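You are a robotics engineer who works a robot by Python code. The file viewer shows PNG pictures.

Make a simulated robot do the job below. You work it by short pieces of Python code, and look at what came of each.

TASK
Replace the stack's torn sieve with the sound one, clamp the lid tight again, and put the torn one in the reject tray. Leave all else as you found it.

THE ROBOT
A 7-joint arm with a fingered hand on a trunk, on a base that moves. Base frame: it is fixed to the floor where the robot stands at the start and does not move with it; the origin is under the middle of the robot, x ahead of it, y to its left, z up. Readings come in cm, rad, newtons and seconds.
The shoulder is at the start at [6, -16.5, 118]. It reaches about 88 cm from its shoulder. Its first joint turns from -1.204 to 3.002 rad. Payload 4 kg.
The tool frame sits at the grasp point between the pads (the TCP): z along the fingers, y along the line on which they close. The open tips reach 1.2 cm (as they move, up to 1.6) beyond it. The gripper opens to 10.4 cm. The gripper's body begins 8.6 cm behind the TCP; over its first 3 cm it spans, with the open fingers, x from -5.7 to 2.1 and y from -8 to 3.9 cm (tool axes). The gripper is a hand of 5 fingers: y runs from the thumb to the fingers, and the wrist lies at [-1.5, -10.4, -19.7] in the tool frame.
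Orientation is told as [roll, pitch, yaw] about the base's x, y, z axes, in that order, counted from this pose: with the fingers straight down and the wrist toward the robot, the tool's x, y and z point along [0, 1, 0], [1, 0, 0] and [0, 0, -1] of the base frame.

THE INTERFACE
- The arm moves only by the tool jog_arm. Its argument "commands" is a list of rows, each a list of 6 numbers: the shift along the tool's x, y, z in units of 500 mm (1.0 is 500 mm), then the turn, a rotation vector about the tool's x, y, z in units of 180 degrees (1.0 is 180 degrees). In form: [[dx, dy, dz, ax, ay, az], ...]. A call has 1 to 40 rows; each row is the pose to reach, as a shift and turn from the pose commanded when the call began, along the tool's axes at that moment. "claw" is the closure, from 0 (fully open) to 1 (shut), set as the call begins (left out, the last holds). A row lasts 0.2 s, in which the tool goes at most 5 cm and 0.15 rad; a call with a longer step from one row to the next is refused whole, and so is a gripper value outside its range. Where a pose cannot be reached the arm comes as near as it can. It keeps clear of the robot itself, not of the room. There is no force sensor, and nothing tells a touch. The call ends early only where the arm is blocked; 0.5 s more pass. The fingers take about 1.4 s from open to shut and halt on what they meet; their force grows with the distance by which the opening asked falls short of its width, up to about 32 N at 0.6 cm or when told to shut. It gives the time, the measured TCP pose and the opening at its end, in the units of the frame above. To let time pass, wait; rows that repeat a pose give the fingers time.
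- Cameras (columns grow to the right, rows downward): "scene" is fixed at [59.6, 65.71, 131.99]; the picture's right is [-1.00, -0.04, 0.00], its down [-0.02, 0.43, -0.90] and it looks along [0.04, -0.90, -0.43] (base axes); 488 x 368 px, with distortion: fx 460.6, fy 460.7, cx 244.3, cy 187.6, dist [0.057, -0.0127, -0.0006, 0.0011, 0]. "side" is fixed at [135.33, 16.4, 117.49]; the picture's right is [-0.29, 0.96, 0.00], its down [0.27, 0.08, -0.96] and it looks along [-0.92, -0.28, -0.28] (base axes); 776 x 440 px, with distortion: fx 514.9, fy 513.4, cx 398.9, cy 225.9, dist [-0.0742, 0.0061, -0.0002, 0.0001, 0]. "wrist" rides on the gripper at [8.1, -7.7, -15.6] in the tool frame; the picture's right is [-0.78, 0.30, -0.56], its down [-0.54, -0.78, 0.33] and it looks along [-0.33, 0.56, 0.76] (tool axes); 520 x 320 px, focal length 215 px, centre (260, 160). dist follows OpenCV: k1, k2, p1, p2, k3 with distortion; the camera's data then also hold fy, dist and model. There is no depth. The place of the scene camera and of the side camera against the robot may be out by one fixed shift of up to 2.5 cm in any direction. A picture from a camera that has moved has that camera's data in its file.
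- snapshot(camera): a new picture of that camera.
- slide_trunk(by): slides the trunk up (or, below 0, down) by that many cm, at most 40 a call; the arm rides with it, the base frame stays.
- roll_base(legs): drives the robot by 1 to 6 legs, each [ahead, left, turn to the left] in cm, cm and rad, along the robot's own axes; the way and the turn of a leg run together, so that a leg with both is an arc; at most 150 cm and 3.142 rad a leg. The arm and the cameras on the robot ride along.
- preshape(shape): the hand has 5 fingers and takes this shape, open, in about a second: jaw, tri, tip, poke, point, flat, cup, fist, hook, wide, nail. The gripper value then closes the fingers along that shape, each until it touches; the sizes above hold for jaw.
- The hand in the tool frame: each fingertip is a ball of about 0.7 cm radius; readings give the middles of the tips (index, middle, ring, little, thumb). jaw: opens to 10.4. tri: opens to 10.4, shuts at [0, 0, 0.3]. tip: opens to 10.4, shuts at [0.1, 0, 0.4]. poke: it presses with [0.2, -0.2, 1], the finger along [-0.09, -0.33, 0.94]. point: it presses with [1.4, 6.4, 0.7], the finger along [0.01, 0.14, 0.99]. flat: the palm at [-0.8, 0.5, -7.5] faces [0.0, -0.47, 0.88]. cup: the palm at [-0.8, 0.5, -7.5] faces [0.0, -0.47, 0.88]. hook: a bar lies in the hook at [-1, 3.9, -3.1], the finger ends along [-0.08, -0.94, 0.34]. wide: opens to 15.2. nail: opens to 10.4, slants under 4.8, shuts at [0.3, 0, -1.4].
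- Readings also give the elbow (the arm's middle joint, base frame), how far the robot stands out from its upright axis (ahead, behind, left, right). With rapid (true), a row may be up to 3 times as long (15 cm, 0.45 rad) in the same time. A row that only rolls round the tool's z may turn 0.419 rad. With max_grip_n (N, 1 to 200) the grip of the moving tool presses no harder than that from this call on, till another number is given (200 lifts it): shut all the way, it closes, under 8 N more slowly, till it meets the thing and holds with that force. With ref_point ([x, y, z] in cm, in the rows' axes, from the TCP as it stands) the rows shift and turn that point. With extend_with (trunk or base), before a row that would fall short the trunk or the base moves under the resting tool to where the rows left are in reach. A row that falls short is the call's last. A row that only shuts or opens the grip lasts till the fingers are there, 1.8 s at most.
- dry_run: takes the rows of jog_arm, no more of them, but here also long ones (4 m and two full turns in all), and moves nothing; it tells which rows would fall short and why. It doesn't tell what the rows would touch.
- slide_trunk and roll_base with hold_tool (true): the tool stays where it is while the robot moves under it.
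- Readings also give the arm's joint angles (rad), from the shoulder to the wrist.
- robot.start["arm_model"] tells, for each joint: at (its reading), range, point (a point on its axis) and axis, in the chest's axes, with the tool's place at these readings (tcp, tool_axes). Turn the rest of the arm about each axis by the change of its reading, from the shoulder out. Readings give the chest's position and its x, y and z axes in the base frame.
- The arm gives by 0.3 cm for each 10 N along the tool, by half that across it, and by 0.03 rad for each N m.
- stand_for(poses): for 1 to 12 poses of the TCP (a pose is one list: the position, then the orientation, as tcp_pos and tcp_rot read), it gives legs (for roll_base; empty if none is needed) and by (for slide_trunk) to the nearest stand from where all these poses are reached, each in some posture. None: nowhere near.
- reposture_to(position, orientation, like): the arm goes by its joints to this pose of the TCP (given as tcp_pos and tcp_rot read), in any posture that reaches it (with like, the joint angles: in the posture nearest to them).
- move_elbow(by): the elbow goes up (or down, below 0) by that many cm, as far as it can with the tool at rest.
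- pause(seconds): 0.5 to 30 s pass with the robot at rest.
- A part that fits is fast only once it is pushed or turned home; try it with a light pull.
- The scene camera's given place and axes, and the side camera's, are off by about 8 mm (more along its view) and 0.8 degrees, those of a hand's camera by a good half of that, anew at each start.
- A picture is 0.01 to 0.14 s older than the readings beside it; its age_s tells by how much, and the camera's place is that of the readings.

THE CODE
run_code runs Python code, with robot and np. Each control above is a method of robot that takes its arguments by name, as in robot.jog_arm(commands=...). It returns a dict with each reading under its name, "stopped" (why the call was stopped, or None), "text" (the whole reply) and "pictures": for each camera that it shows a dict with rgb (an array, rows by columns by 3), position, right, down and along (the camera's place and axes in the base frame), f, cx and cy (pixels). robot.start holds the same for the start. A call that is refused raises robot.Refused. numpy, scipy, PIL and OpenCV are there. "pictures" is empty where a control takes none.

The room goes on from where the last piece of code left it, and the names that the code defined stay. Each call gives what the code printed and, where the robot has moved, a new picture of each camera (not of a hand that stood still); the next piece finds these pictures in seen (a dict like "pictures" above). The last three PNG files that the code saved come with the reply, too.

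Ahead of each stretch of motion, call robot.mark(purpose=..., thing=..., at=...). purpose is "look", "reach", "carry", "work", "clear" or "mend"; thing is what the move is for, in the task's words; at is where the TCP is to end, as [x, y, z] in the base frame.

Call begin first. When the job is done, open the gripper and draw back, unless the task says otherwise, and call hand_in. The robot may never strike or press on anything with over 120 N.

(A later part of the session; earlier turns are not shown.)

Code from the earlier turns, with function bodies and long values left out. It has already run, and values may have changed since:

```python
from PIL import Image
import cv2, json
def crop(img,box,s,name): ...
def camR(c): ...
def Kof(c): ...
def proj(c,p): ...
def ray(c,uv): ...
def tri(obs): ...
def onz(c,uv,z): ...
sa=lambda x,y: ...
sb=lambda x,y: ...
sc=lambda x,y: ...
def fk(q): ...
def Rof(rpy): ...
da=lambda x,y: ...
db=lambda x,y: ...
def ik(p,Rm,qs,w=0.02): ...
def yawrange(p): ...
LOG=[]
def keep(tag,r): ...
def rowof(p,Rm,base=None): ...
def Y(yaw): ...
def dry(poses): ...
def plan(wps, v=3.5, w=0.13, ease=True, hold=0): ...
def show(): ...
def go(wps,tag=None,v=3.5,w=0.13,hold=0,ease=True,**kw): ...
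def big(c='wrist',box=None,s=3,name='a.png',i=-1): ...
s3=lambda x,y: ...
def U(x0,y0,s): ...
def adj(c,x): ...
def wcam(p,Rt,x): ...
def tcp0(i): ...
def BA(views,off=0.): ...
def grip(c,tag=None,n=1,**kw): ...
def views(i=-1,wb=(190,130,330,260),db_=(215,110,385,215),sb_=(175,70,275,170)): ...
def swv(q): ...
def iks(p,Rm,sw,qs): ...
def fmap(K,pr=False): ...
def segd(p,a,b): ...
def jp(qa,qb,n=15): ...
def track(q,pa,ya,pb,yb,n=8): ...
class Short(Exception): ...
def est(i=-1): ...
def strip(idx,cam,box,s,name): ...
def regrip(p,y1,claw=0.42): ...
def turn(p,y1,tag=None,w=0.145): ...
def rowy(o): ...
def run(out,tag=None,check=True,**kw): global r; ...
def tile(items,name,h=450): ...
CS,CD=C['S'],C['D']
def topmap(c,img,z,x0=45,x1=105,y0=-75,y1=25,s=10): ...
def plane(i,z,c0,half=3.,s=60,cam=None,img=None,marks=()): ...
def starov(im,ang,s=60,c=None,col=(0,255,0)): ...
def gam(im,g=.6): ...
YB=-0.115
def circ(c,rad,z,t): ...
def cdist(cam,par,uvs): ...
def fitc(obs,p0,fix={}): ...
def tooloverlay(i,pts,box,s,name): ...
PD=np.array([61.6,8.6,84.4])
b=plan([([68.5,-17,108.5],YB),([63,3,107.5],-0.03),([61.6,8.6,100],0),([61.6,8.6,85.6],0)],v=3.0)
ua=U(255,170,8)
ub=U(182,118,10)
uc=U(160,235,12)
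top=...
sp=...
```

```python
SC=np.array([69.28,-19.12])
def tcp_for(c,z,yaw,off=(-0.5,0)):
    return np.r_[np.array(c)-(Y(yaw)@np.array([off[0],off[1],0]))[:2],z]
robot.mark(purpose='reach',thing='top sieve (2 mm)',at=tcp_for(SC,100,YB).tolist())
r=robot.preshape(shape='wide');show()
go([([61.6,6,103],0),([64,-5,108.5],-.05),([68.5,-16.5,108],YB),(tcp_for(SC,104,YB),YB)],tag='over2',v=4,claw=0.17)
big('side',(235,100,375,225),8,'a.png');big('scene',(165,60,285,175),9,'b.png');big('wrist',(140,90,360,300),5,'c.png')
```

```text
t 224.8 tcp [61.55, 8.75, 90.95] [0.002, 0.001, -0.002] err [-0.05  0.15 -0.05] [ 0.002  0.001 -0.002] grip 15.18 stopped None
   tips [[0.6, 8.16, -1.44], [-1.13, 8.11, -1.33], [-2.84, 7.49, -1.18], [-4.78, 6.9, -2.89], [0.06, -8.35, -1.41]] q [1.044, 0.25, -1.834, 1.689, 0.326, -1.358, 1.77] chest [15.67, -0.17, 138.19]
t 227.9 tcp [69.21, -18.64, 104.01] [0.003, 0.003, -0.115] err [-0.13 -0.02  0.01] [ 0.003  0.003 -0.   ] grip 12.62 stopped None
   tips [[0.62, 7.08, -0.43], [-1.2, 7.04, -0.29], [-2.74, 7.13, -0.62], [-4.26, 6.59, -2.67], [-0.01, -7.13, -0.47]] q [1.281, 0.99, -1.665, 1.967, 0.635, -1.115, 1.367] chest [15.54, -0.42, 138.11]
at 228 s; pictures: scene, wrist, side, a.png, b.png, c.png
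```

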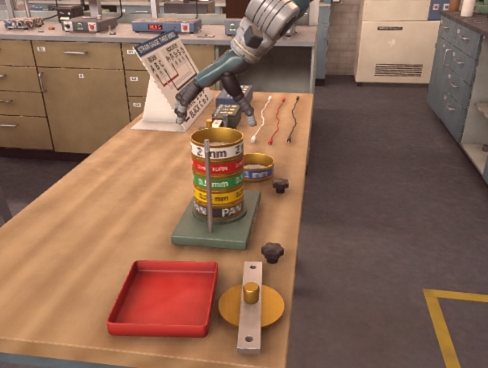

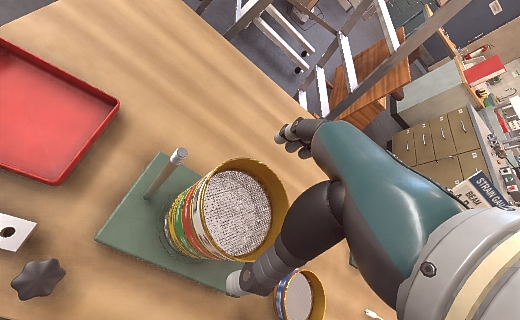

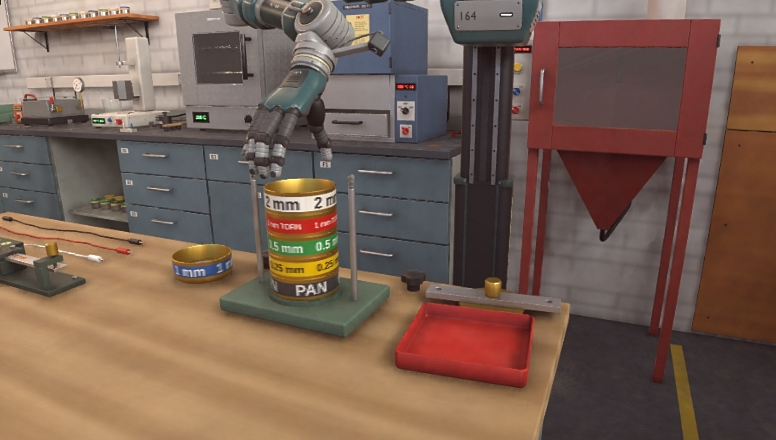

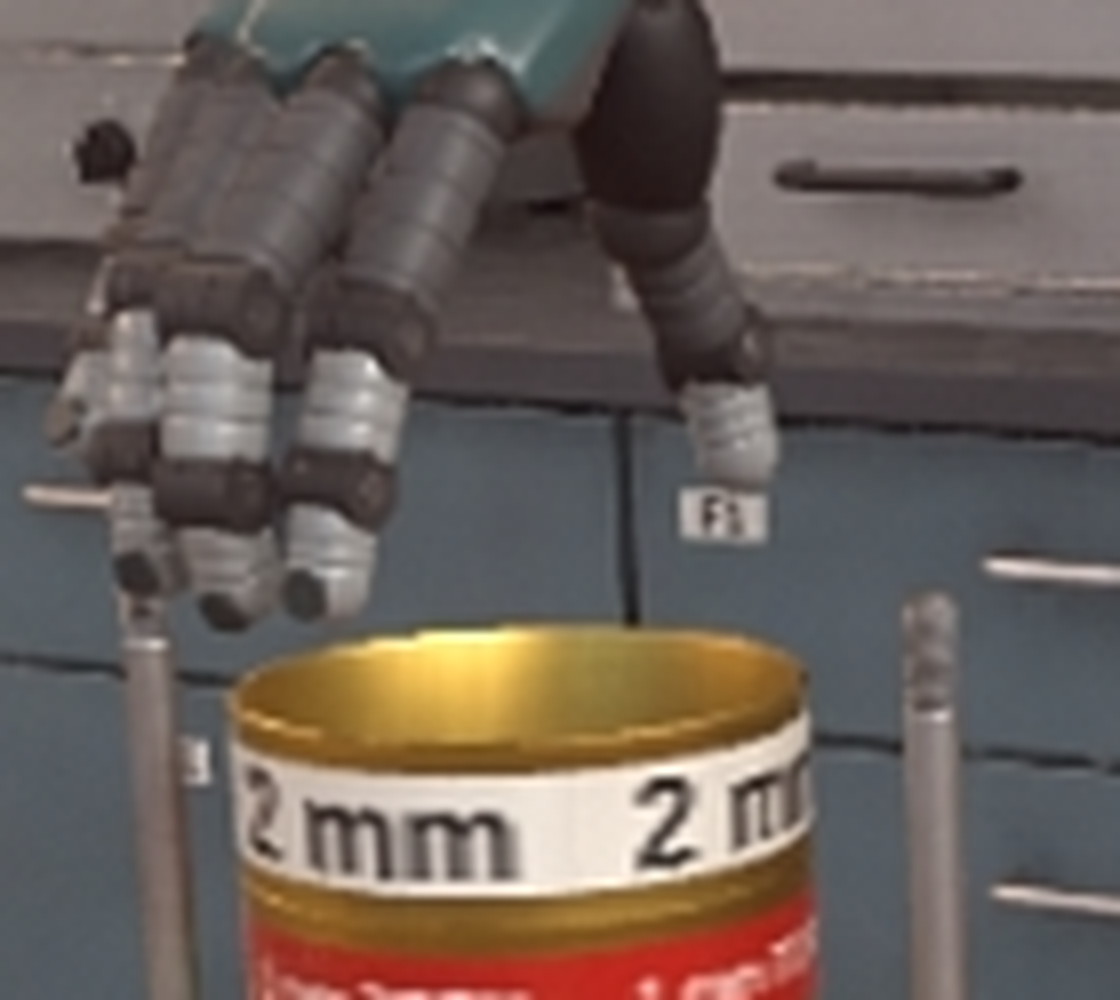

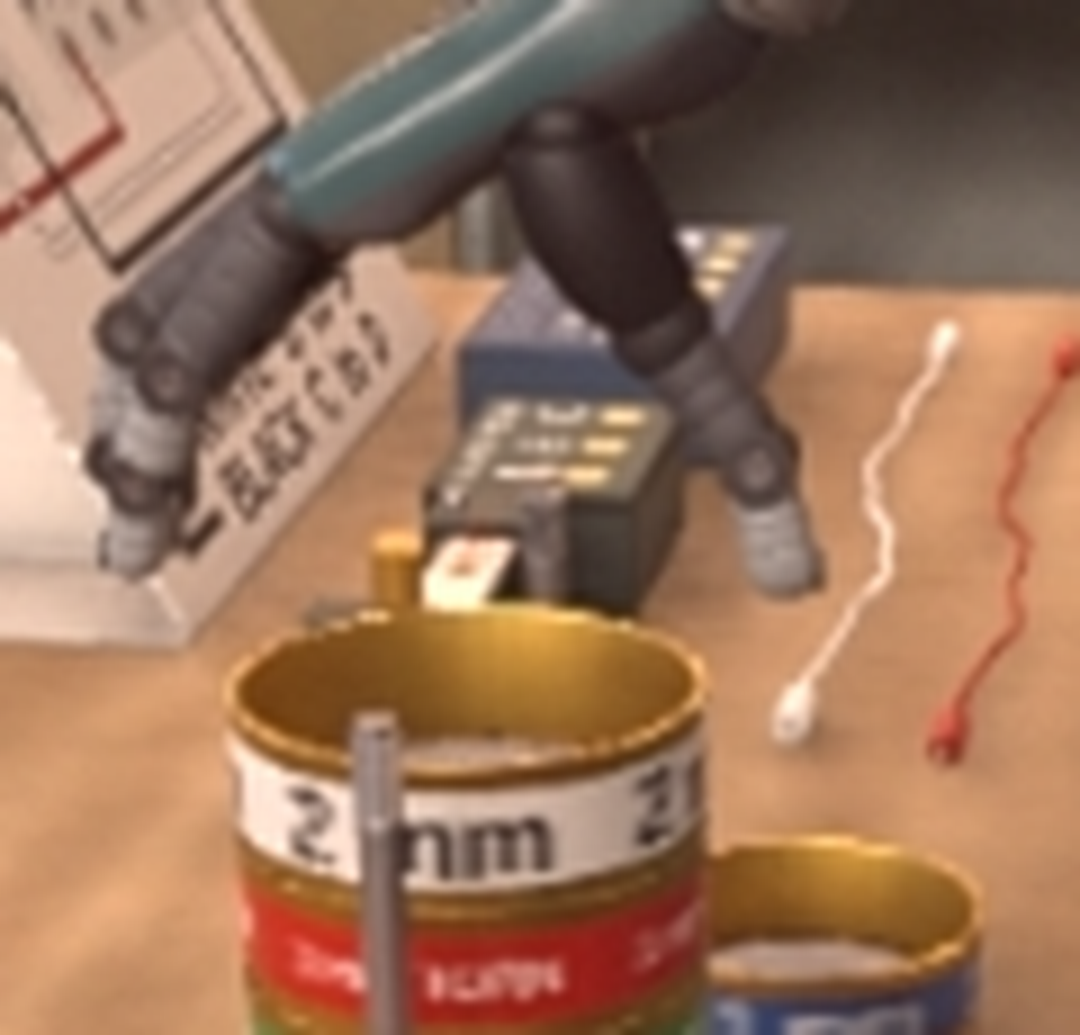

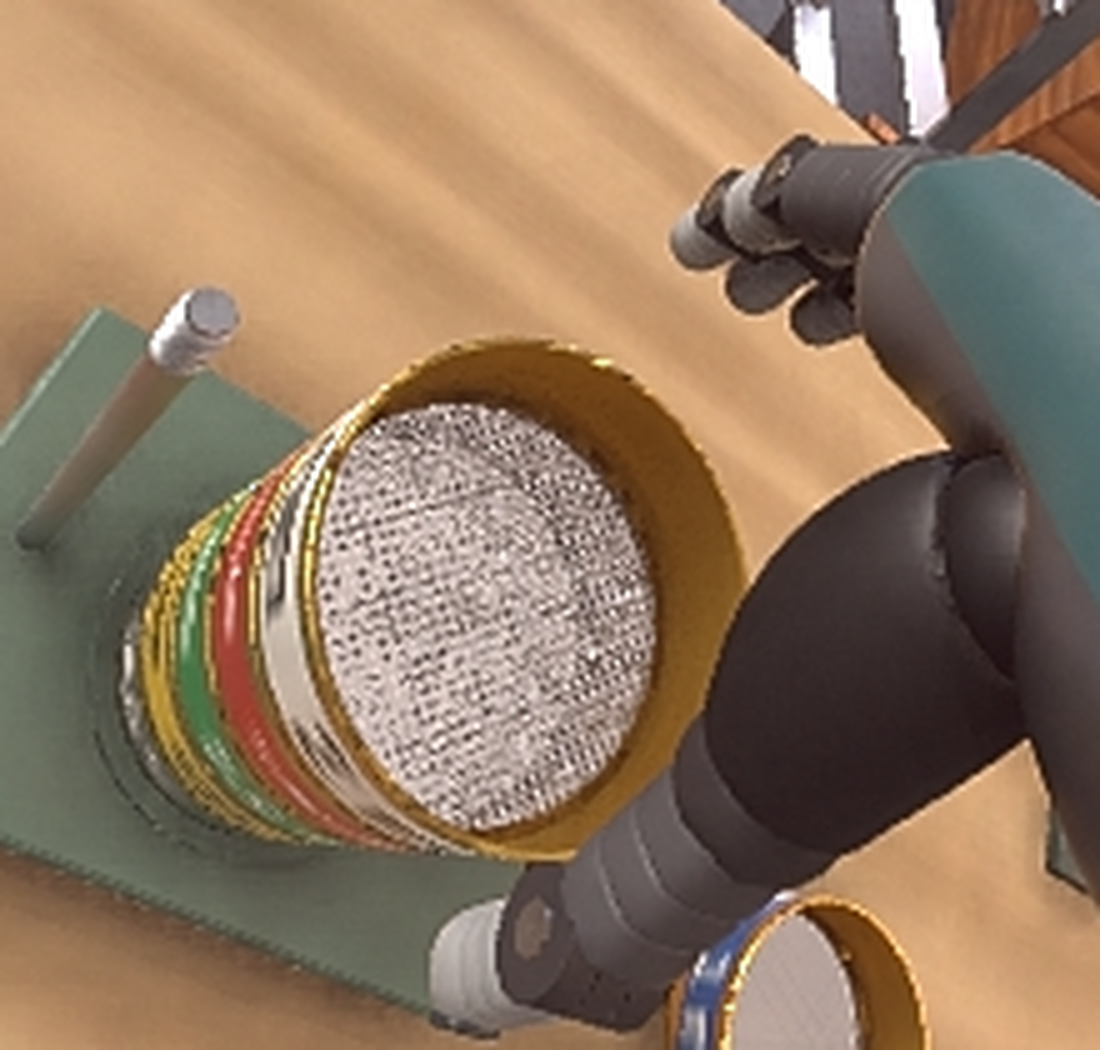

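```python
S2=tcp_for(SC,100.55,YB)
go([(S2,YB)],v=1.6)
run([np.r_[S2,YB]]*5,'grip2',claw=1.0,max_grip_n=18)
big('side',(235,130,375,235),8,'a.png');big('scene',(170,85,280,180),9,'b.png');big('wrist',(140,90,360,300),5,'c.png')
```

```text
t 229.3 tcp [69.24, -18.61, 100.63] [0.001, 0.003, -0.115] err [-0.1   0.01  0.08] [ 0.001  0.003 -0.   ] grip 12.62 stopped None
   tips [[0.62, 7.08, -0.43], [-1.2, 7.04, -0.29], [-2.74, 7.13, -0.62], [-4.26, 6.59, -2.67], [-0.01, -7.13, -0.47]] q [1.225, 0.963, -1.698, 1.913, 0.56, -1.061, 1.412] chest [15.63, -0.48, 138.29]
t 231.2 tcp [69.23, -18.52, 100.71] [0.004, 0.002, -0.115] err [-0.11  0.1   0.16] [ 0.004  0.002 -0.   ] grip 9.51 stopped None
   tips [[0.76, 5.39, 0.44], [-1.06, 5.43, 0.47], [-2.81, 5.15, -0.03], [-4.24, 4.91, -1.49], [0.07, -5.55, 0.35]] q [1.227, 0.963, -1.696, 1.913, 0.564, -1.058, 1.408] chest [15.62, -0.3, 138.26]
at 231 s; pictures: scene, wrist, side, a.png, b.png, c.png
```

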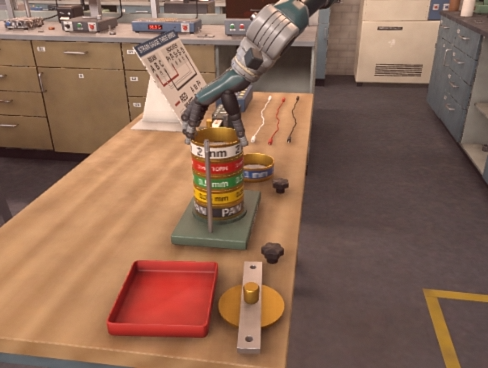

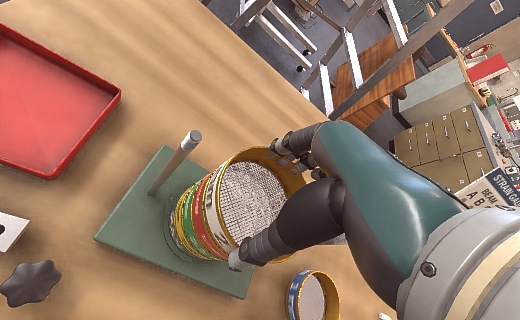

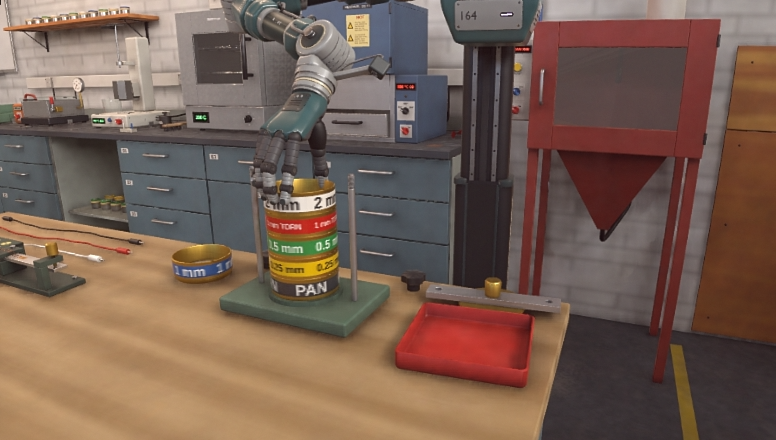

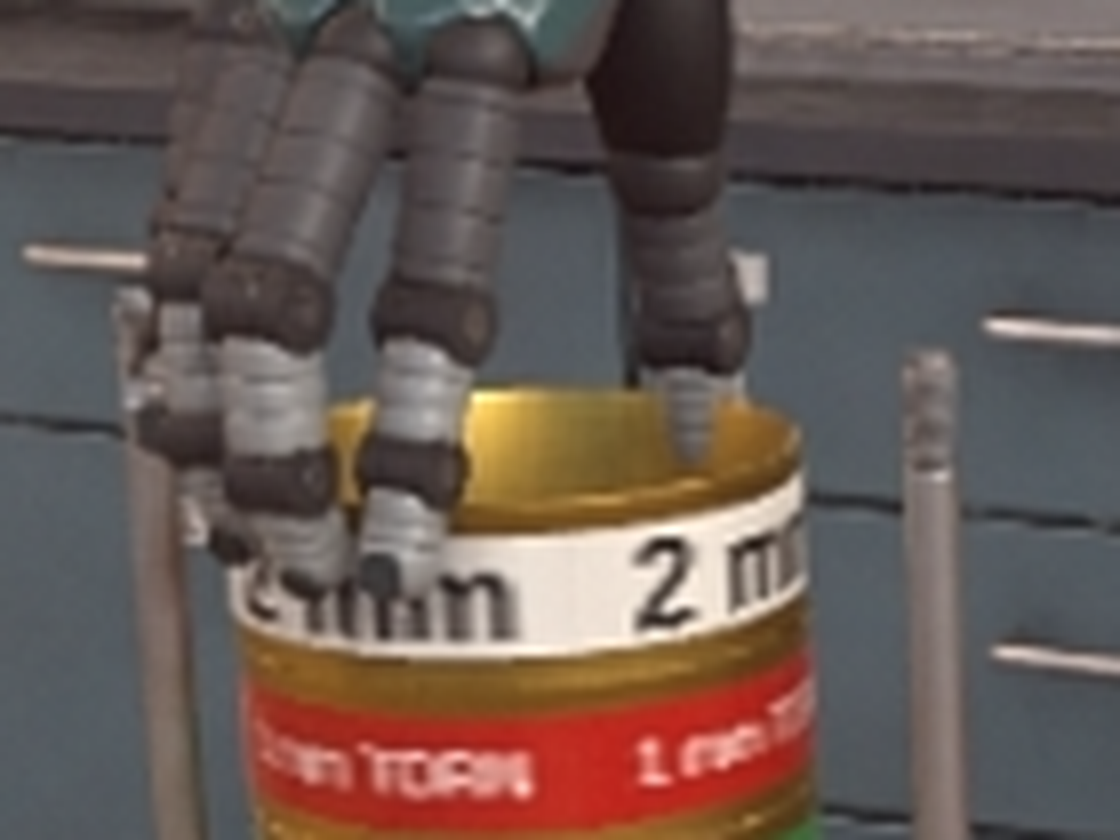

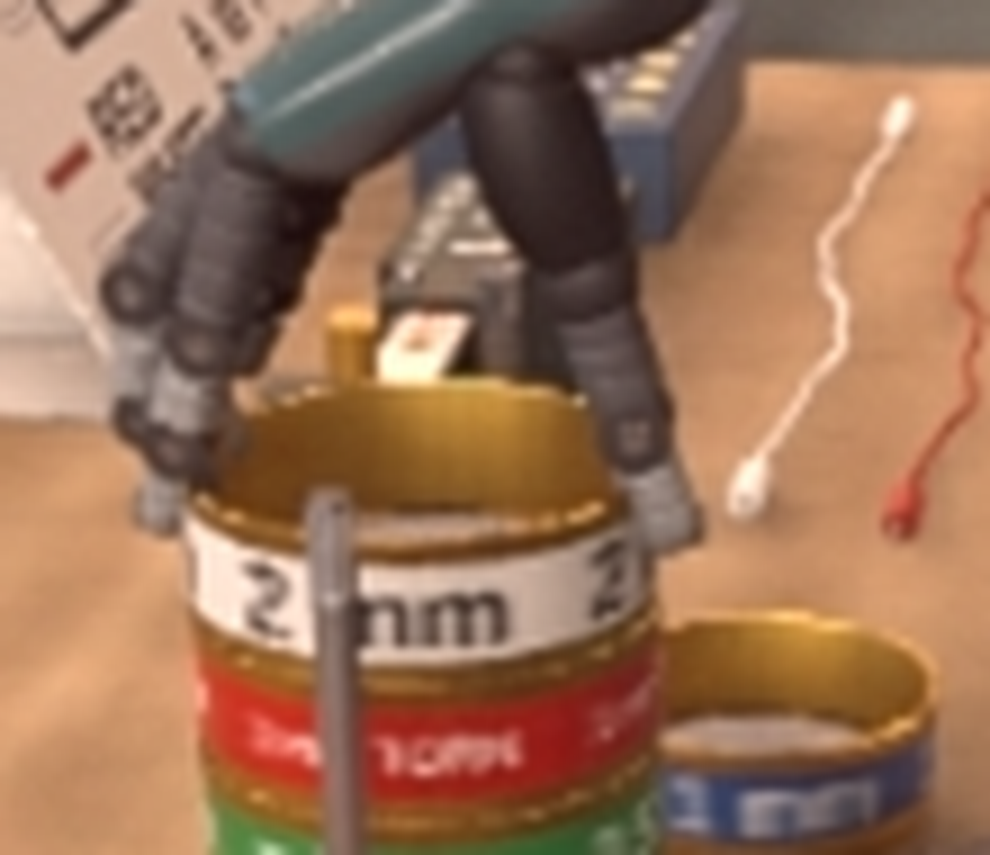

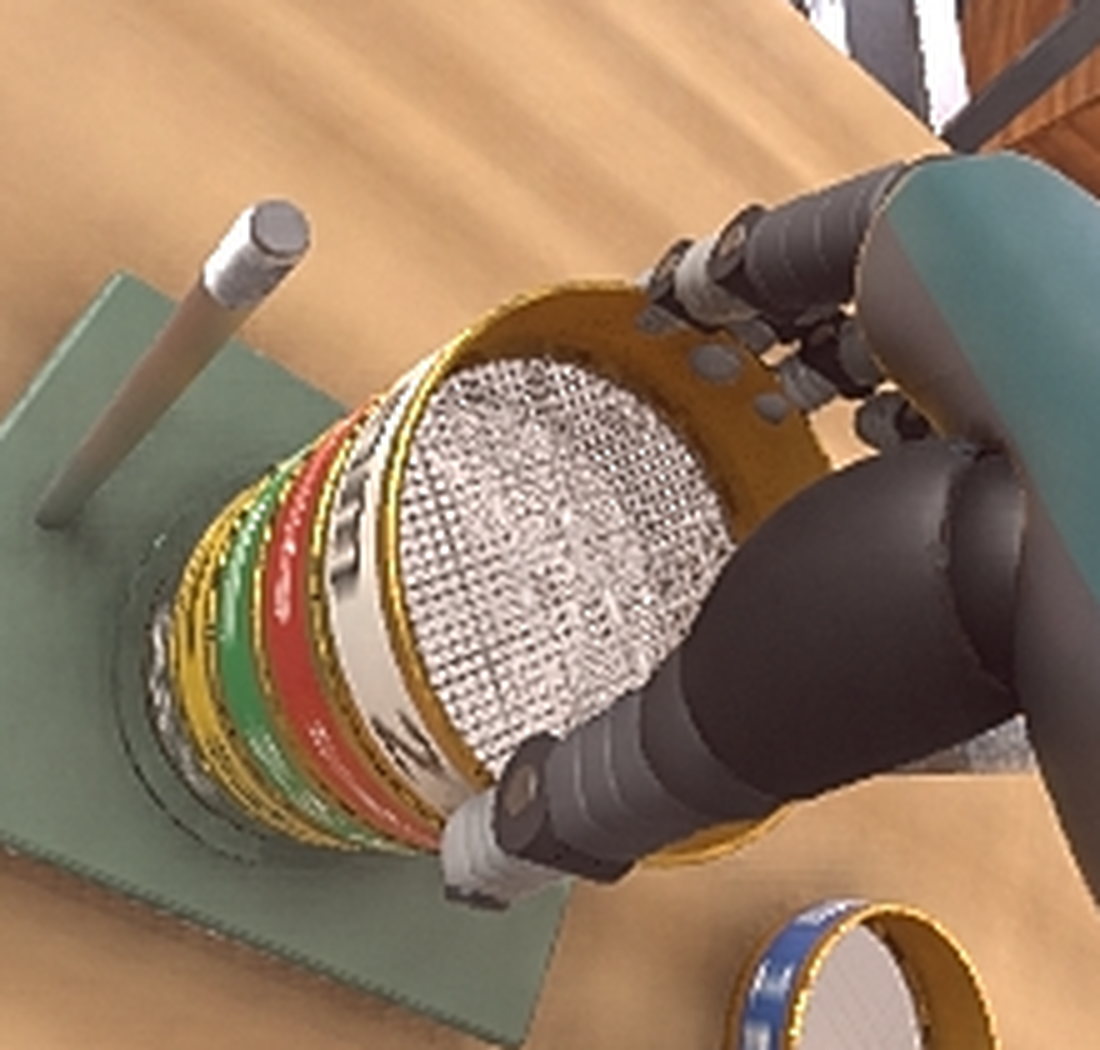

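```python
PB=np.array([77,-43.]);YP=0.2
robot.mark(purpose='carry',thing='top sieve (2 mm): set it aside on the table',at=tcp_for(PB,85.5,YP).tolist())
go([(S2+[0,0,2.0],YB)],tag='lift2a',v=.45,ease=False,max_grip_n=10)
big('side',(235,130,375,235),8,'a.png');big('scene',(170,85,280,180),9,'b.png');big('wrist',(140,90,360,300),5,'c.png')
```

```text
t 232.6 tcp [69.24, -18.69, 102.64] [0.004, 0.002, -0.118] err [-0.1  -0.07  0.09] [ 0.004  0.002 -0.003] grip 9.68 stopped None
   tips [[0.55, 5.62, 0.36], [-1.17, 5.38, 0.41], [-2.81, 5.15, -0.03], [-4.24, 4.91, -1.49], [0.07, -5.55, 0.35]] q [1.255, 0.981, -1.677, 1.946, 0.6, -1.091, 1.386] chest [15.6, -0.47, 138.31]
at 233 s; pictures: scene, wrist, side, a.png, b.png, c.png
```

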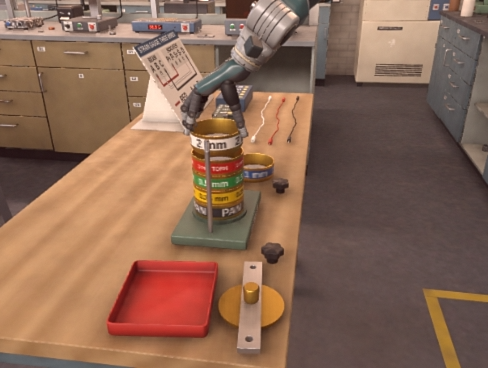

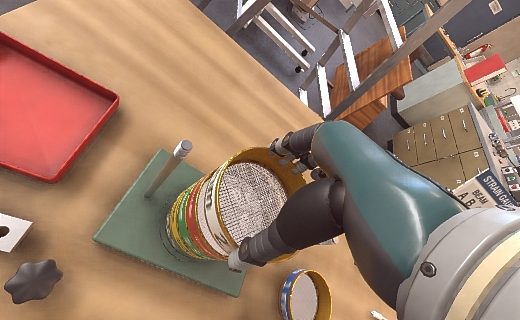

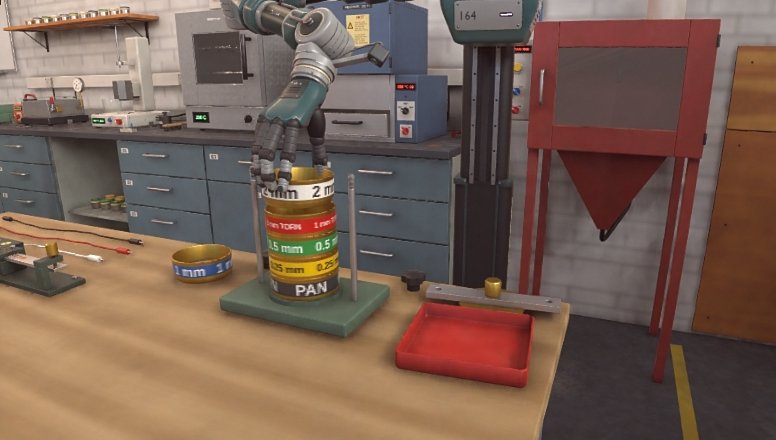

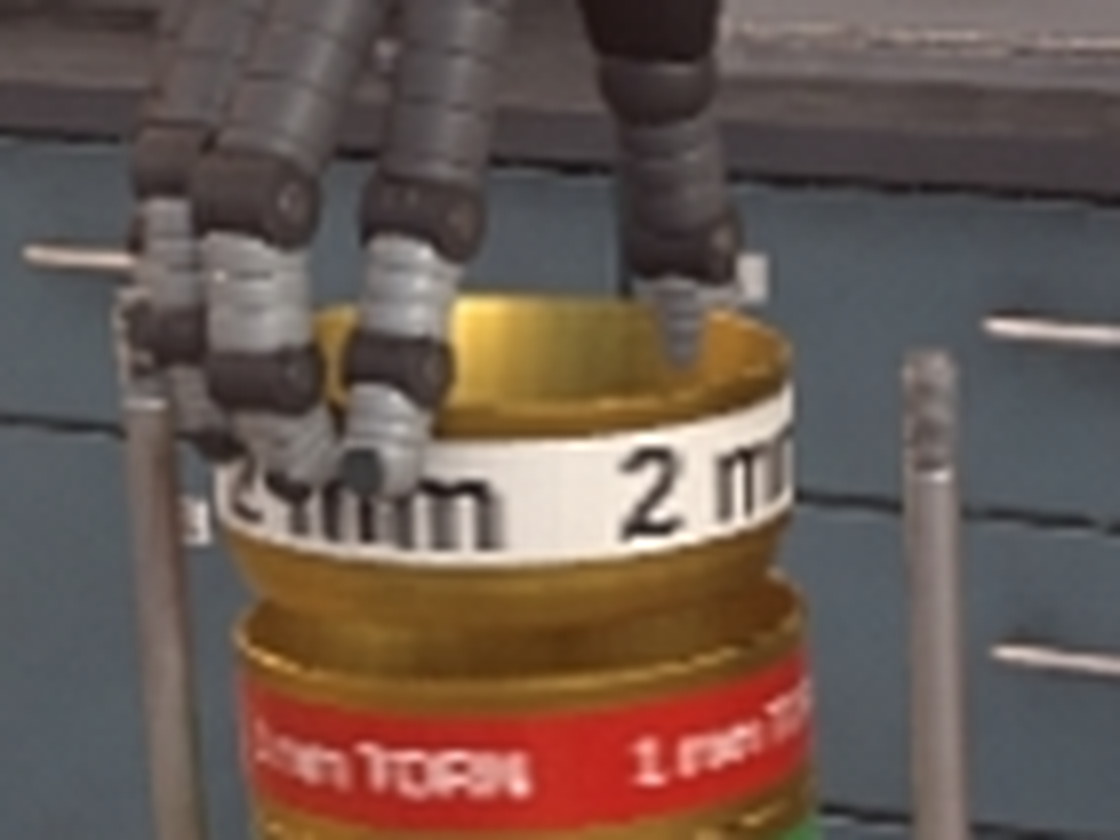

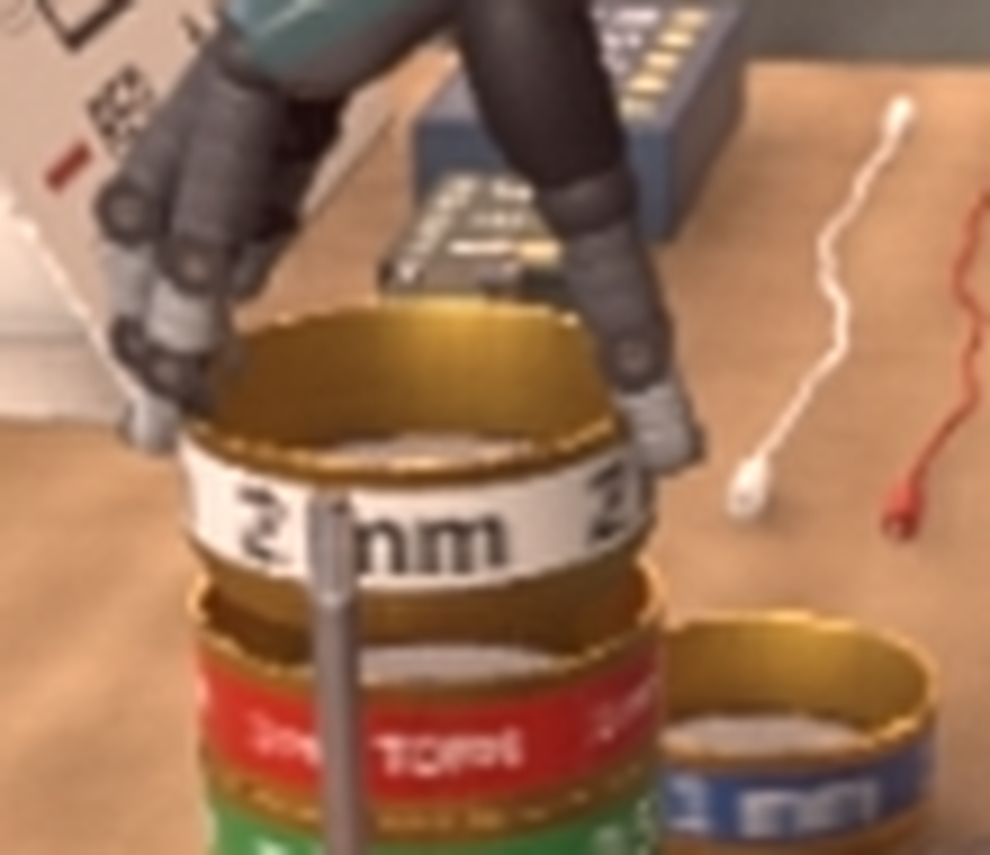

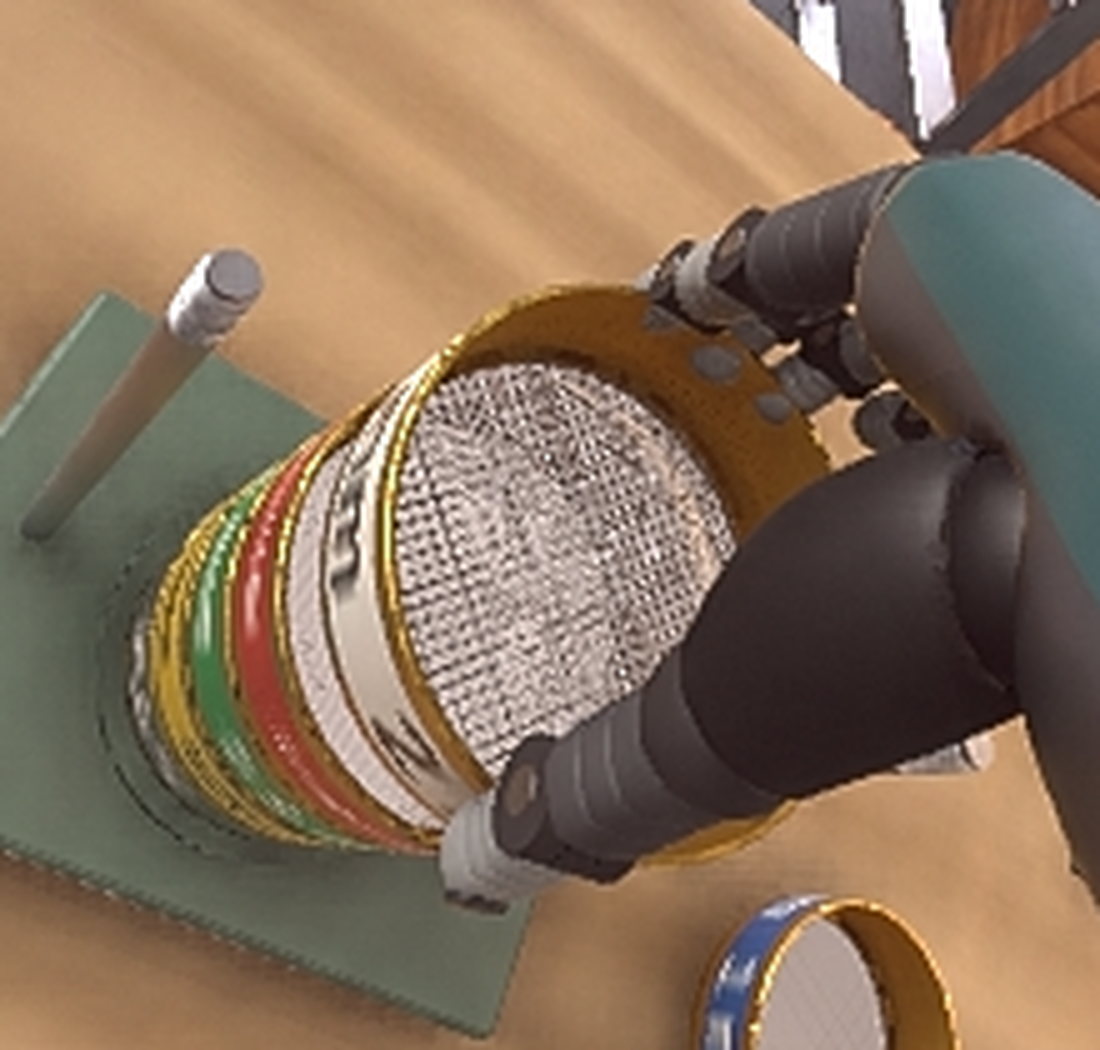

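```python
TB=tcp_for(PB,85.35,YP)
b=plan([(S2+[0,0,7.7],YB),([72,-27,108.8],0),([76,-39.5,106],0.15),(np.r_[TB[:2],100],YP),(np.r_[TB[:2],86.7],YP)],v=3.0)
run(b+[np.r_[TB[:2],z,YP] for z in(86.1,85.65,85.35)],tag='down2')
big('side',(110,190,260,310),8,'a.png');big('scene',(140,90,260,200),9,'b.png');big('wrist',(140,90,360,300),5,'c.png')
```

```text
t 237.3 tcp [76.97, -42.59, 85.38] [-0.002, -0.007, 0.196] err [ 0.07 -0.08  0.03] [-0.001 -0.007 -0.004] grip 9.58 stopped None
   tips [[0.55, 5.44, 0.45], [-1.1, 5.4, 0.46], [-2.71, 5.02, 0.04], [-4.24, 4.91, -1.49], [0.11, -5.74, 0.25]] q [0.883, 0.826, -1.407, 0.719, 2.037, -0.414, -0.737] chest [15.53, -0.49, 138.16]
at 237 s; pictures: scene, wrist, side, a.png, b.png, c.png
```

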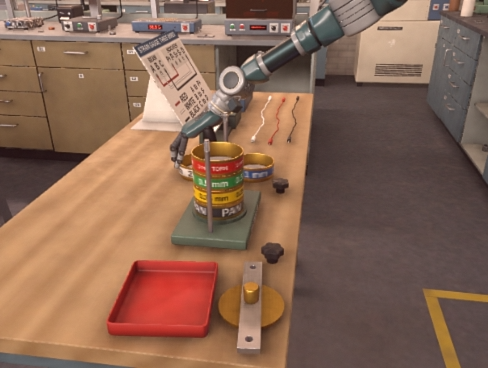

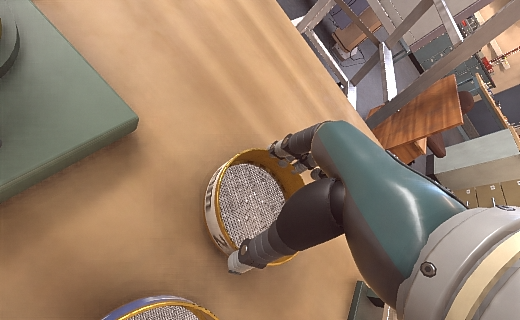

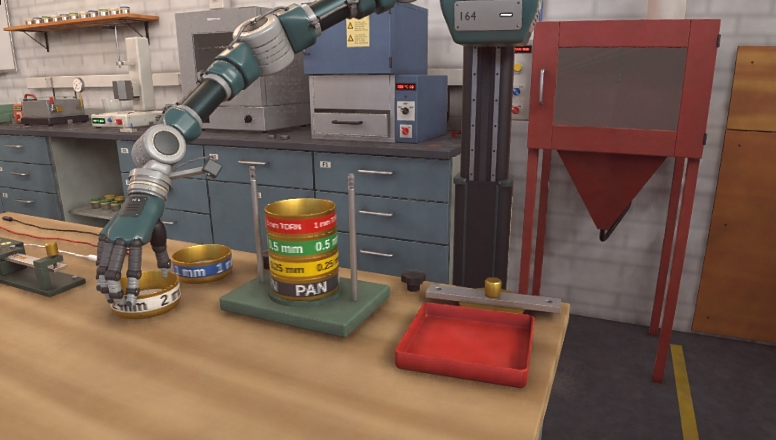

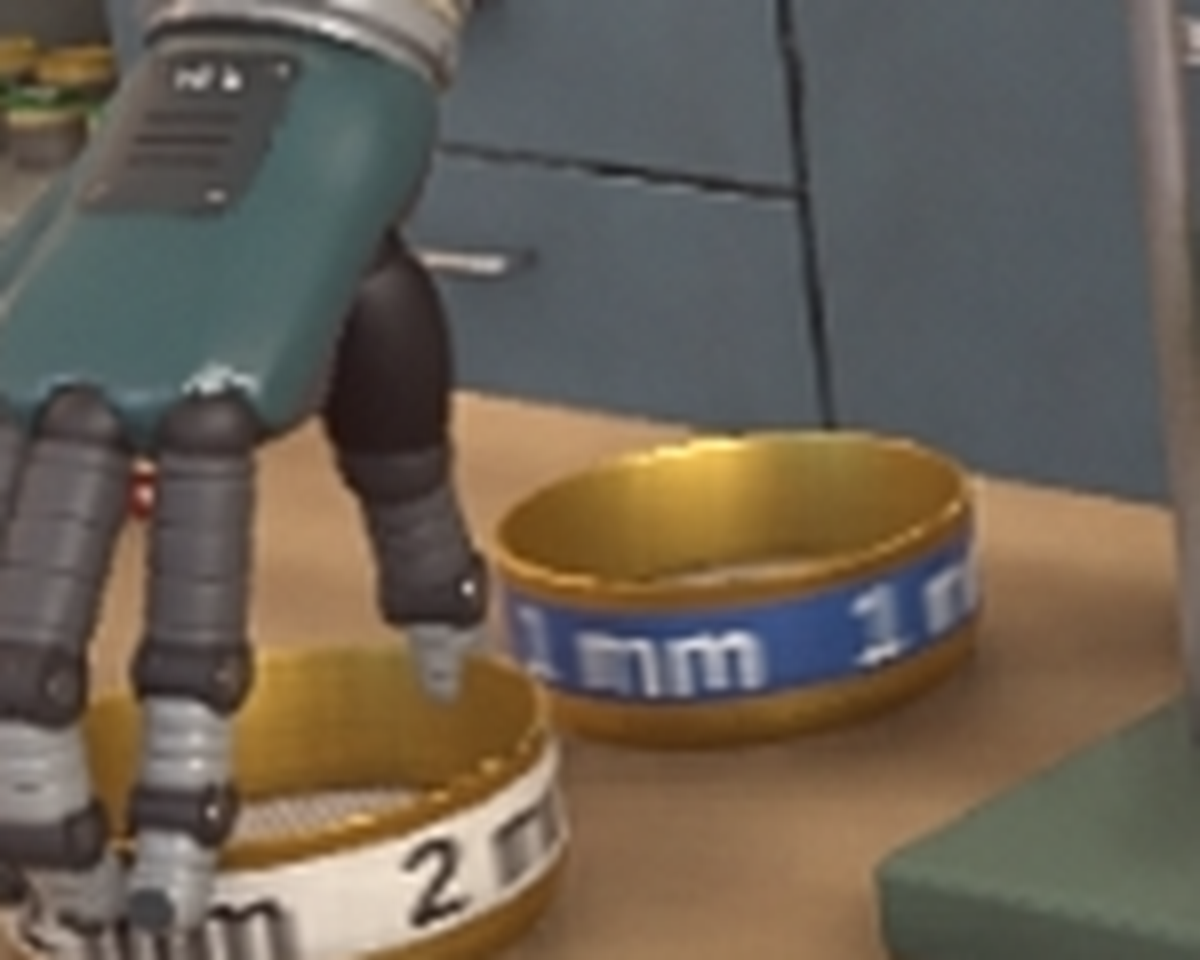

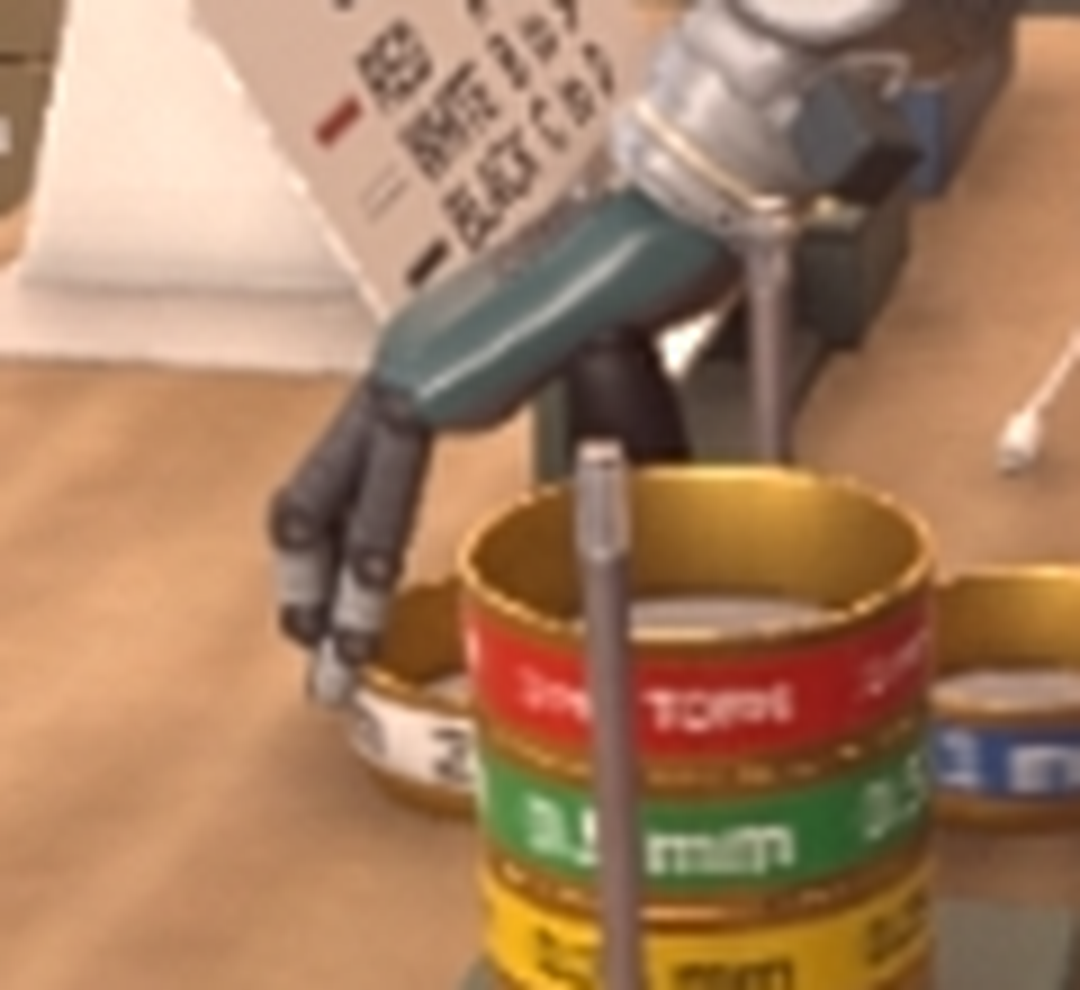

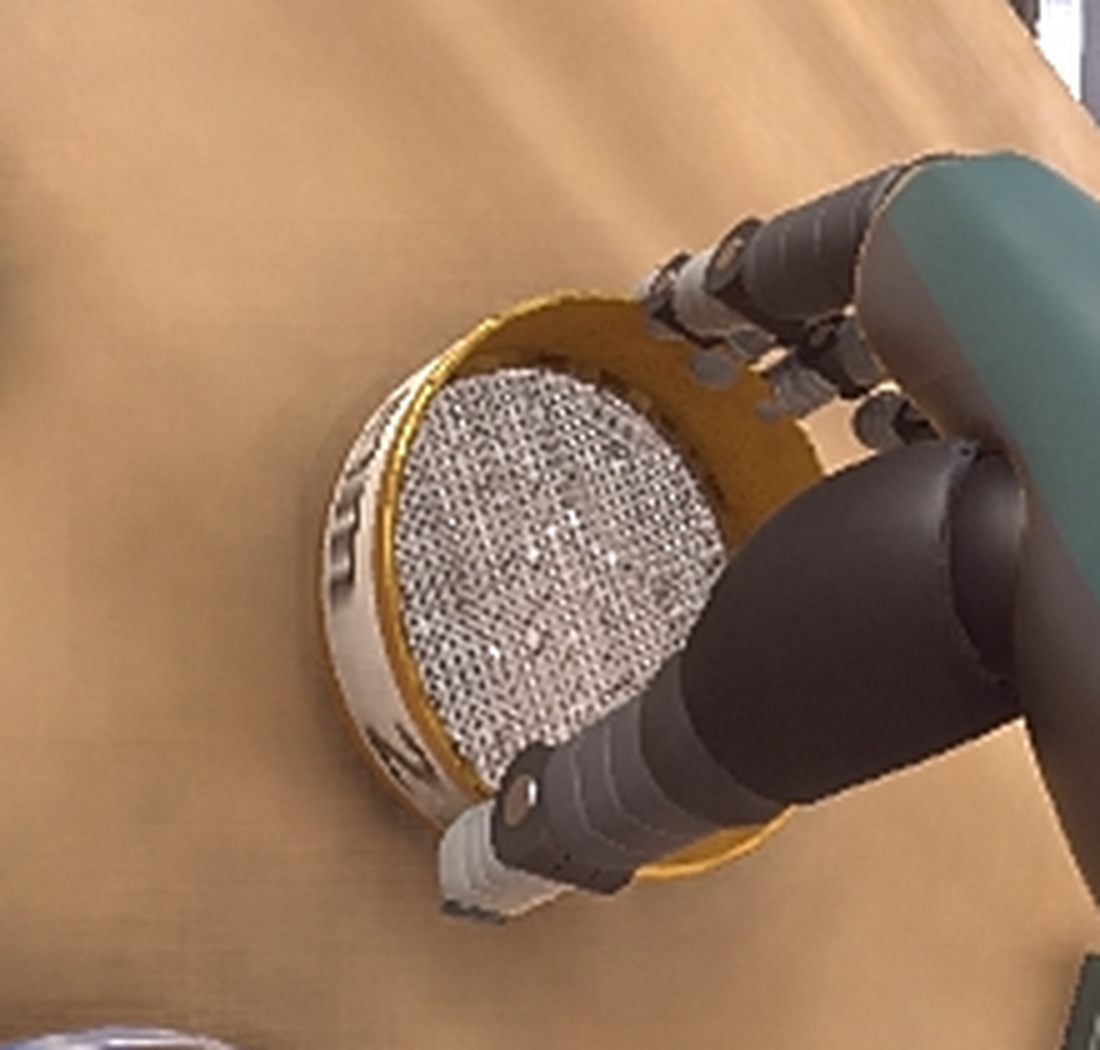

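```python
def edges(cam,img,par,trange,half=2.5,n=60,ch=None,sign=0):
    t=np.linspace(*trange,n);p=circ(par[:2],par[2],par[3],t);e=proj(cam,p);e2=proj(cam,circ(par[:2],par[2],par[3],t+1e-3))
    tg=e2-e;nn=np.c_[tg[:,1],-tg[:,0]];nn/=np.linalg.norm(nn,axis=1)[:,None]
    nn*=np.sign(((e-proj(cam,[par[0],par[1],par[3]]))*nn).sum(1))[:,None]
    return e,nn
def ov(cam,img,circs,box,s,col=(0,255,0),step=6):
    box=np.array(box);im=np.array(Image.fromarray(img).crop(tuple(box)).resize((int((box[2]-box[0])*s),int((box[3]-box[1])*s)),Image.LANCZOS))
    for c in circs:
        uv=(proj(cam,circ(c[:2],c[2],c[3],np.radians(np.arange(0,360,step))))+.5-box[:2])*s
        for u in uv:cv2.circle(im,tuple(int(round(x)) for x in u),1,col,-1)
    return im
def save(ims,name):
    h=max(i.shape[0] for i in ims);Image.fromarray(np.concatenate([np.pad(i,((0,h-i.shape[0]),(0,0),(0,0))) for i in ims],1)).save(name)
def sv(c,z): return [(c[0],c[1],5.2,z),(c[0],c[1],5.2,z-.57),(c[0],c[1],5.2,z-2.76)]
pc=LOG[-1]['pics']
save([ov(CD,pc['side']['rgb'],sv(PB,86.3)+sv((62.6,-43.1),86.3),(100,235,240,325),10)],'a.png')
save([ov(est()[2],pc['wrist']['rgb'],sv(PB,86.3),(190,130,320,280),6)],'b.png')
```

```text
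at 237 s; pictures: a.png, b.png
```

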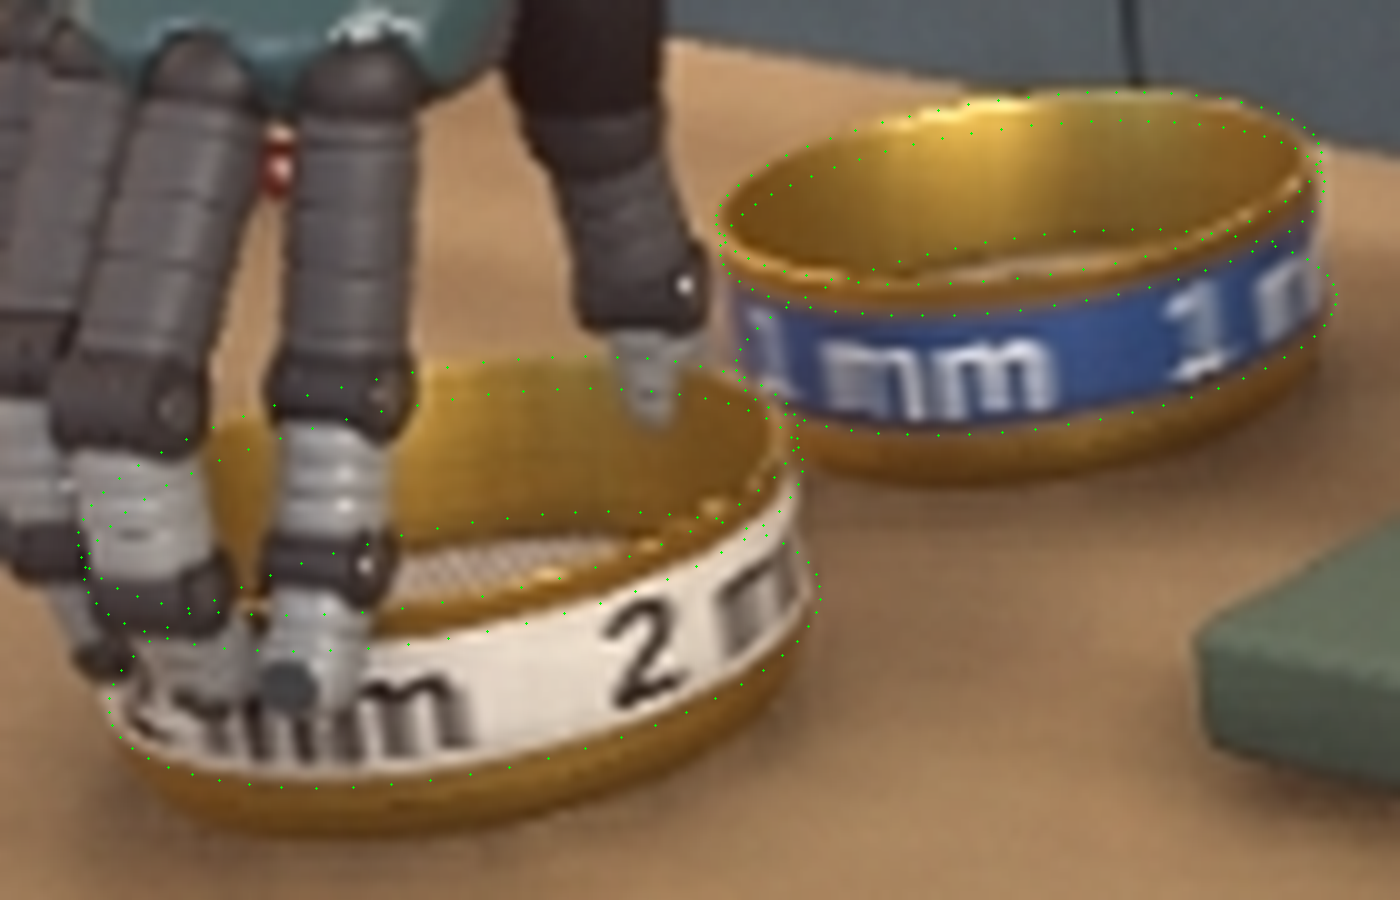

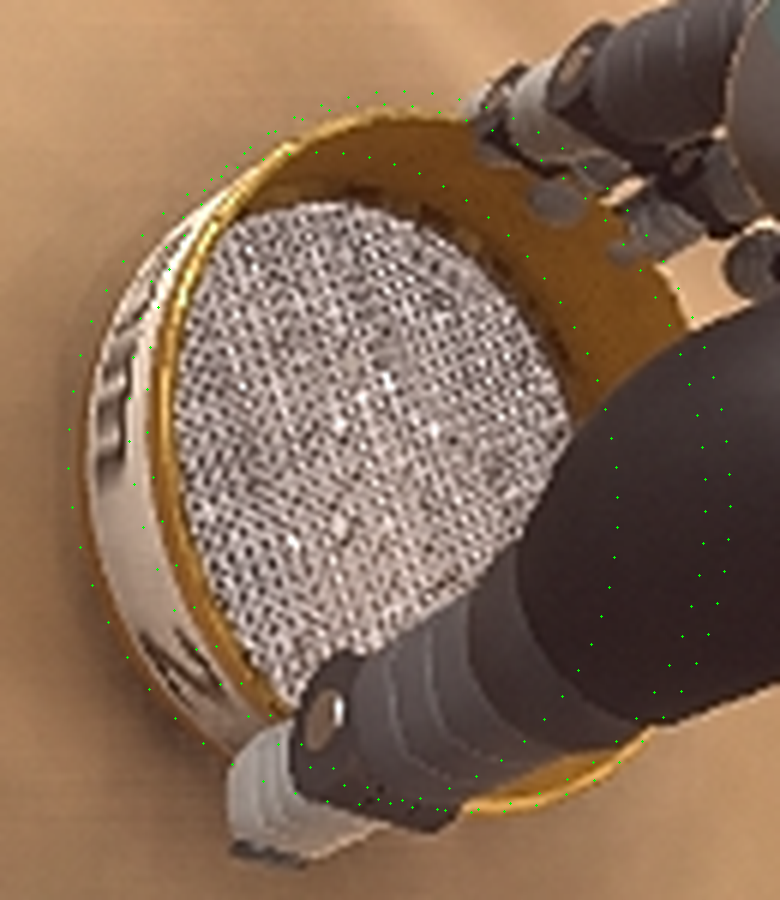

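```python
robot.mark(purpose='clear',thing='top sieve (2 mm)',at=[*TB[:2],91])
run([np.r_[TB,YP]]*3+[np.r_[TB[:2],z,YP] for z in(86.2,88,91)],tag='rel2',claw=0.17)
S1=tcp_for(SC,97.38,YB)
robot.mark(purpose='reach',thing='torn sieve',at=S1.tolist())
go([(np.r_[TB[:2],102],YP),([75,-36,107],.1),([70.5,-22,107],-.08),(np.r_[S1[:2],104],YB),(np.r_[S1[:2],100.5],YB)],tag='overT',v=4)
save([ov(est(-2)[2],LOG[-2]['pics']['wrist']['rgb'],sv((76.85,-43.1),86.3)[:1],(160,130,320,290),5),ov(est()[2],LOG[-1]['pics']['wrist']['rgb'],sv(SC,98.28)[:1],(160,130,320,290),5)],'a.png')
```

```text
t 240.5 tcp [77.06, -42.37, 91.01] [0.0, 0.001, 0.197] err [0.16 0.14 0.01] [-0.     0.001 -0.003] grip 12.58 stopped None
   tips [[0.55, 7.03, -0.46], [-1.19, 6.97, -0.28], [-2.71, 7.09, -0.59], [-4.32, 6.63, -2.58], [-0.03, -7.02, -0.49]] q [1.038, 0.967, -1.583, 0.963, 1.878, -0.405, -0.44] chest [15.61, -0.54, 138.24]
t 244.3 tcp [69.48, -18.58, 100.56] [0.003, 0.001, -0.112] err [0.14 0.04 0.06] [0.003 0.001 0.003] grip 12.58 stopped None
   tips [[0.55, 7.03, -0.46], [-1.19, 6.97, -0.28], [-2.71, 7.09, -0.59], [-4.32, 6.63, -2.58], [-0.03, -7.02, -0.49]] q [1.269, 0.96, -1.744, 1.913, 0.567, -1.049, 1.428] chest [15.6, -0.43, 138.06]
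at 244 s; pictures: scene, wrist, side, a.png
```

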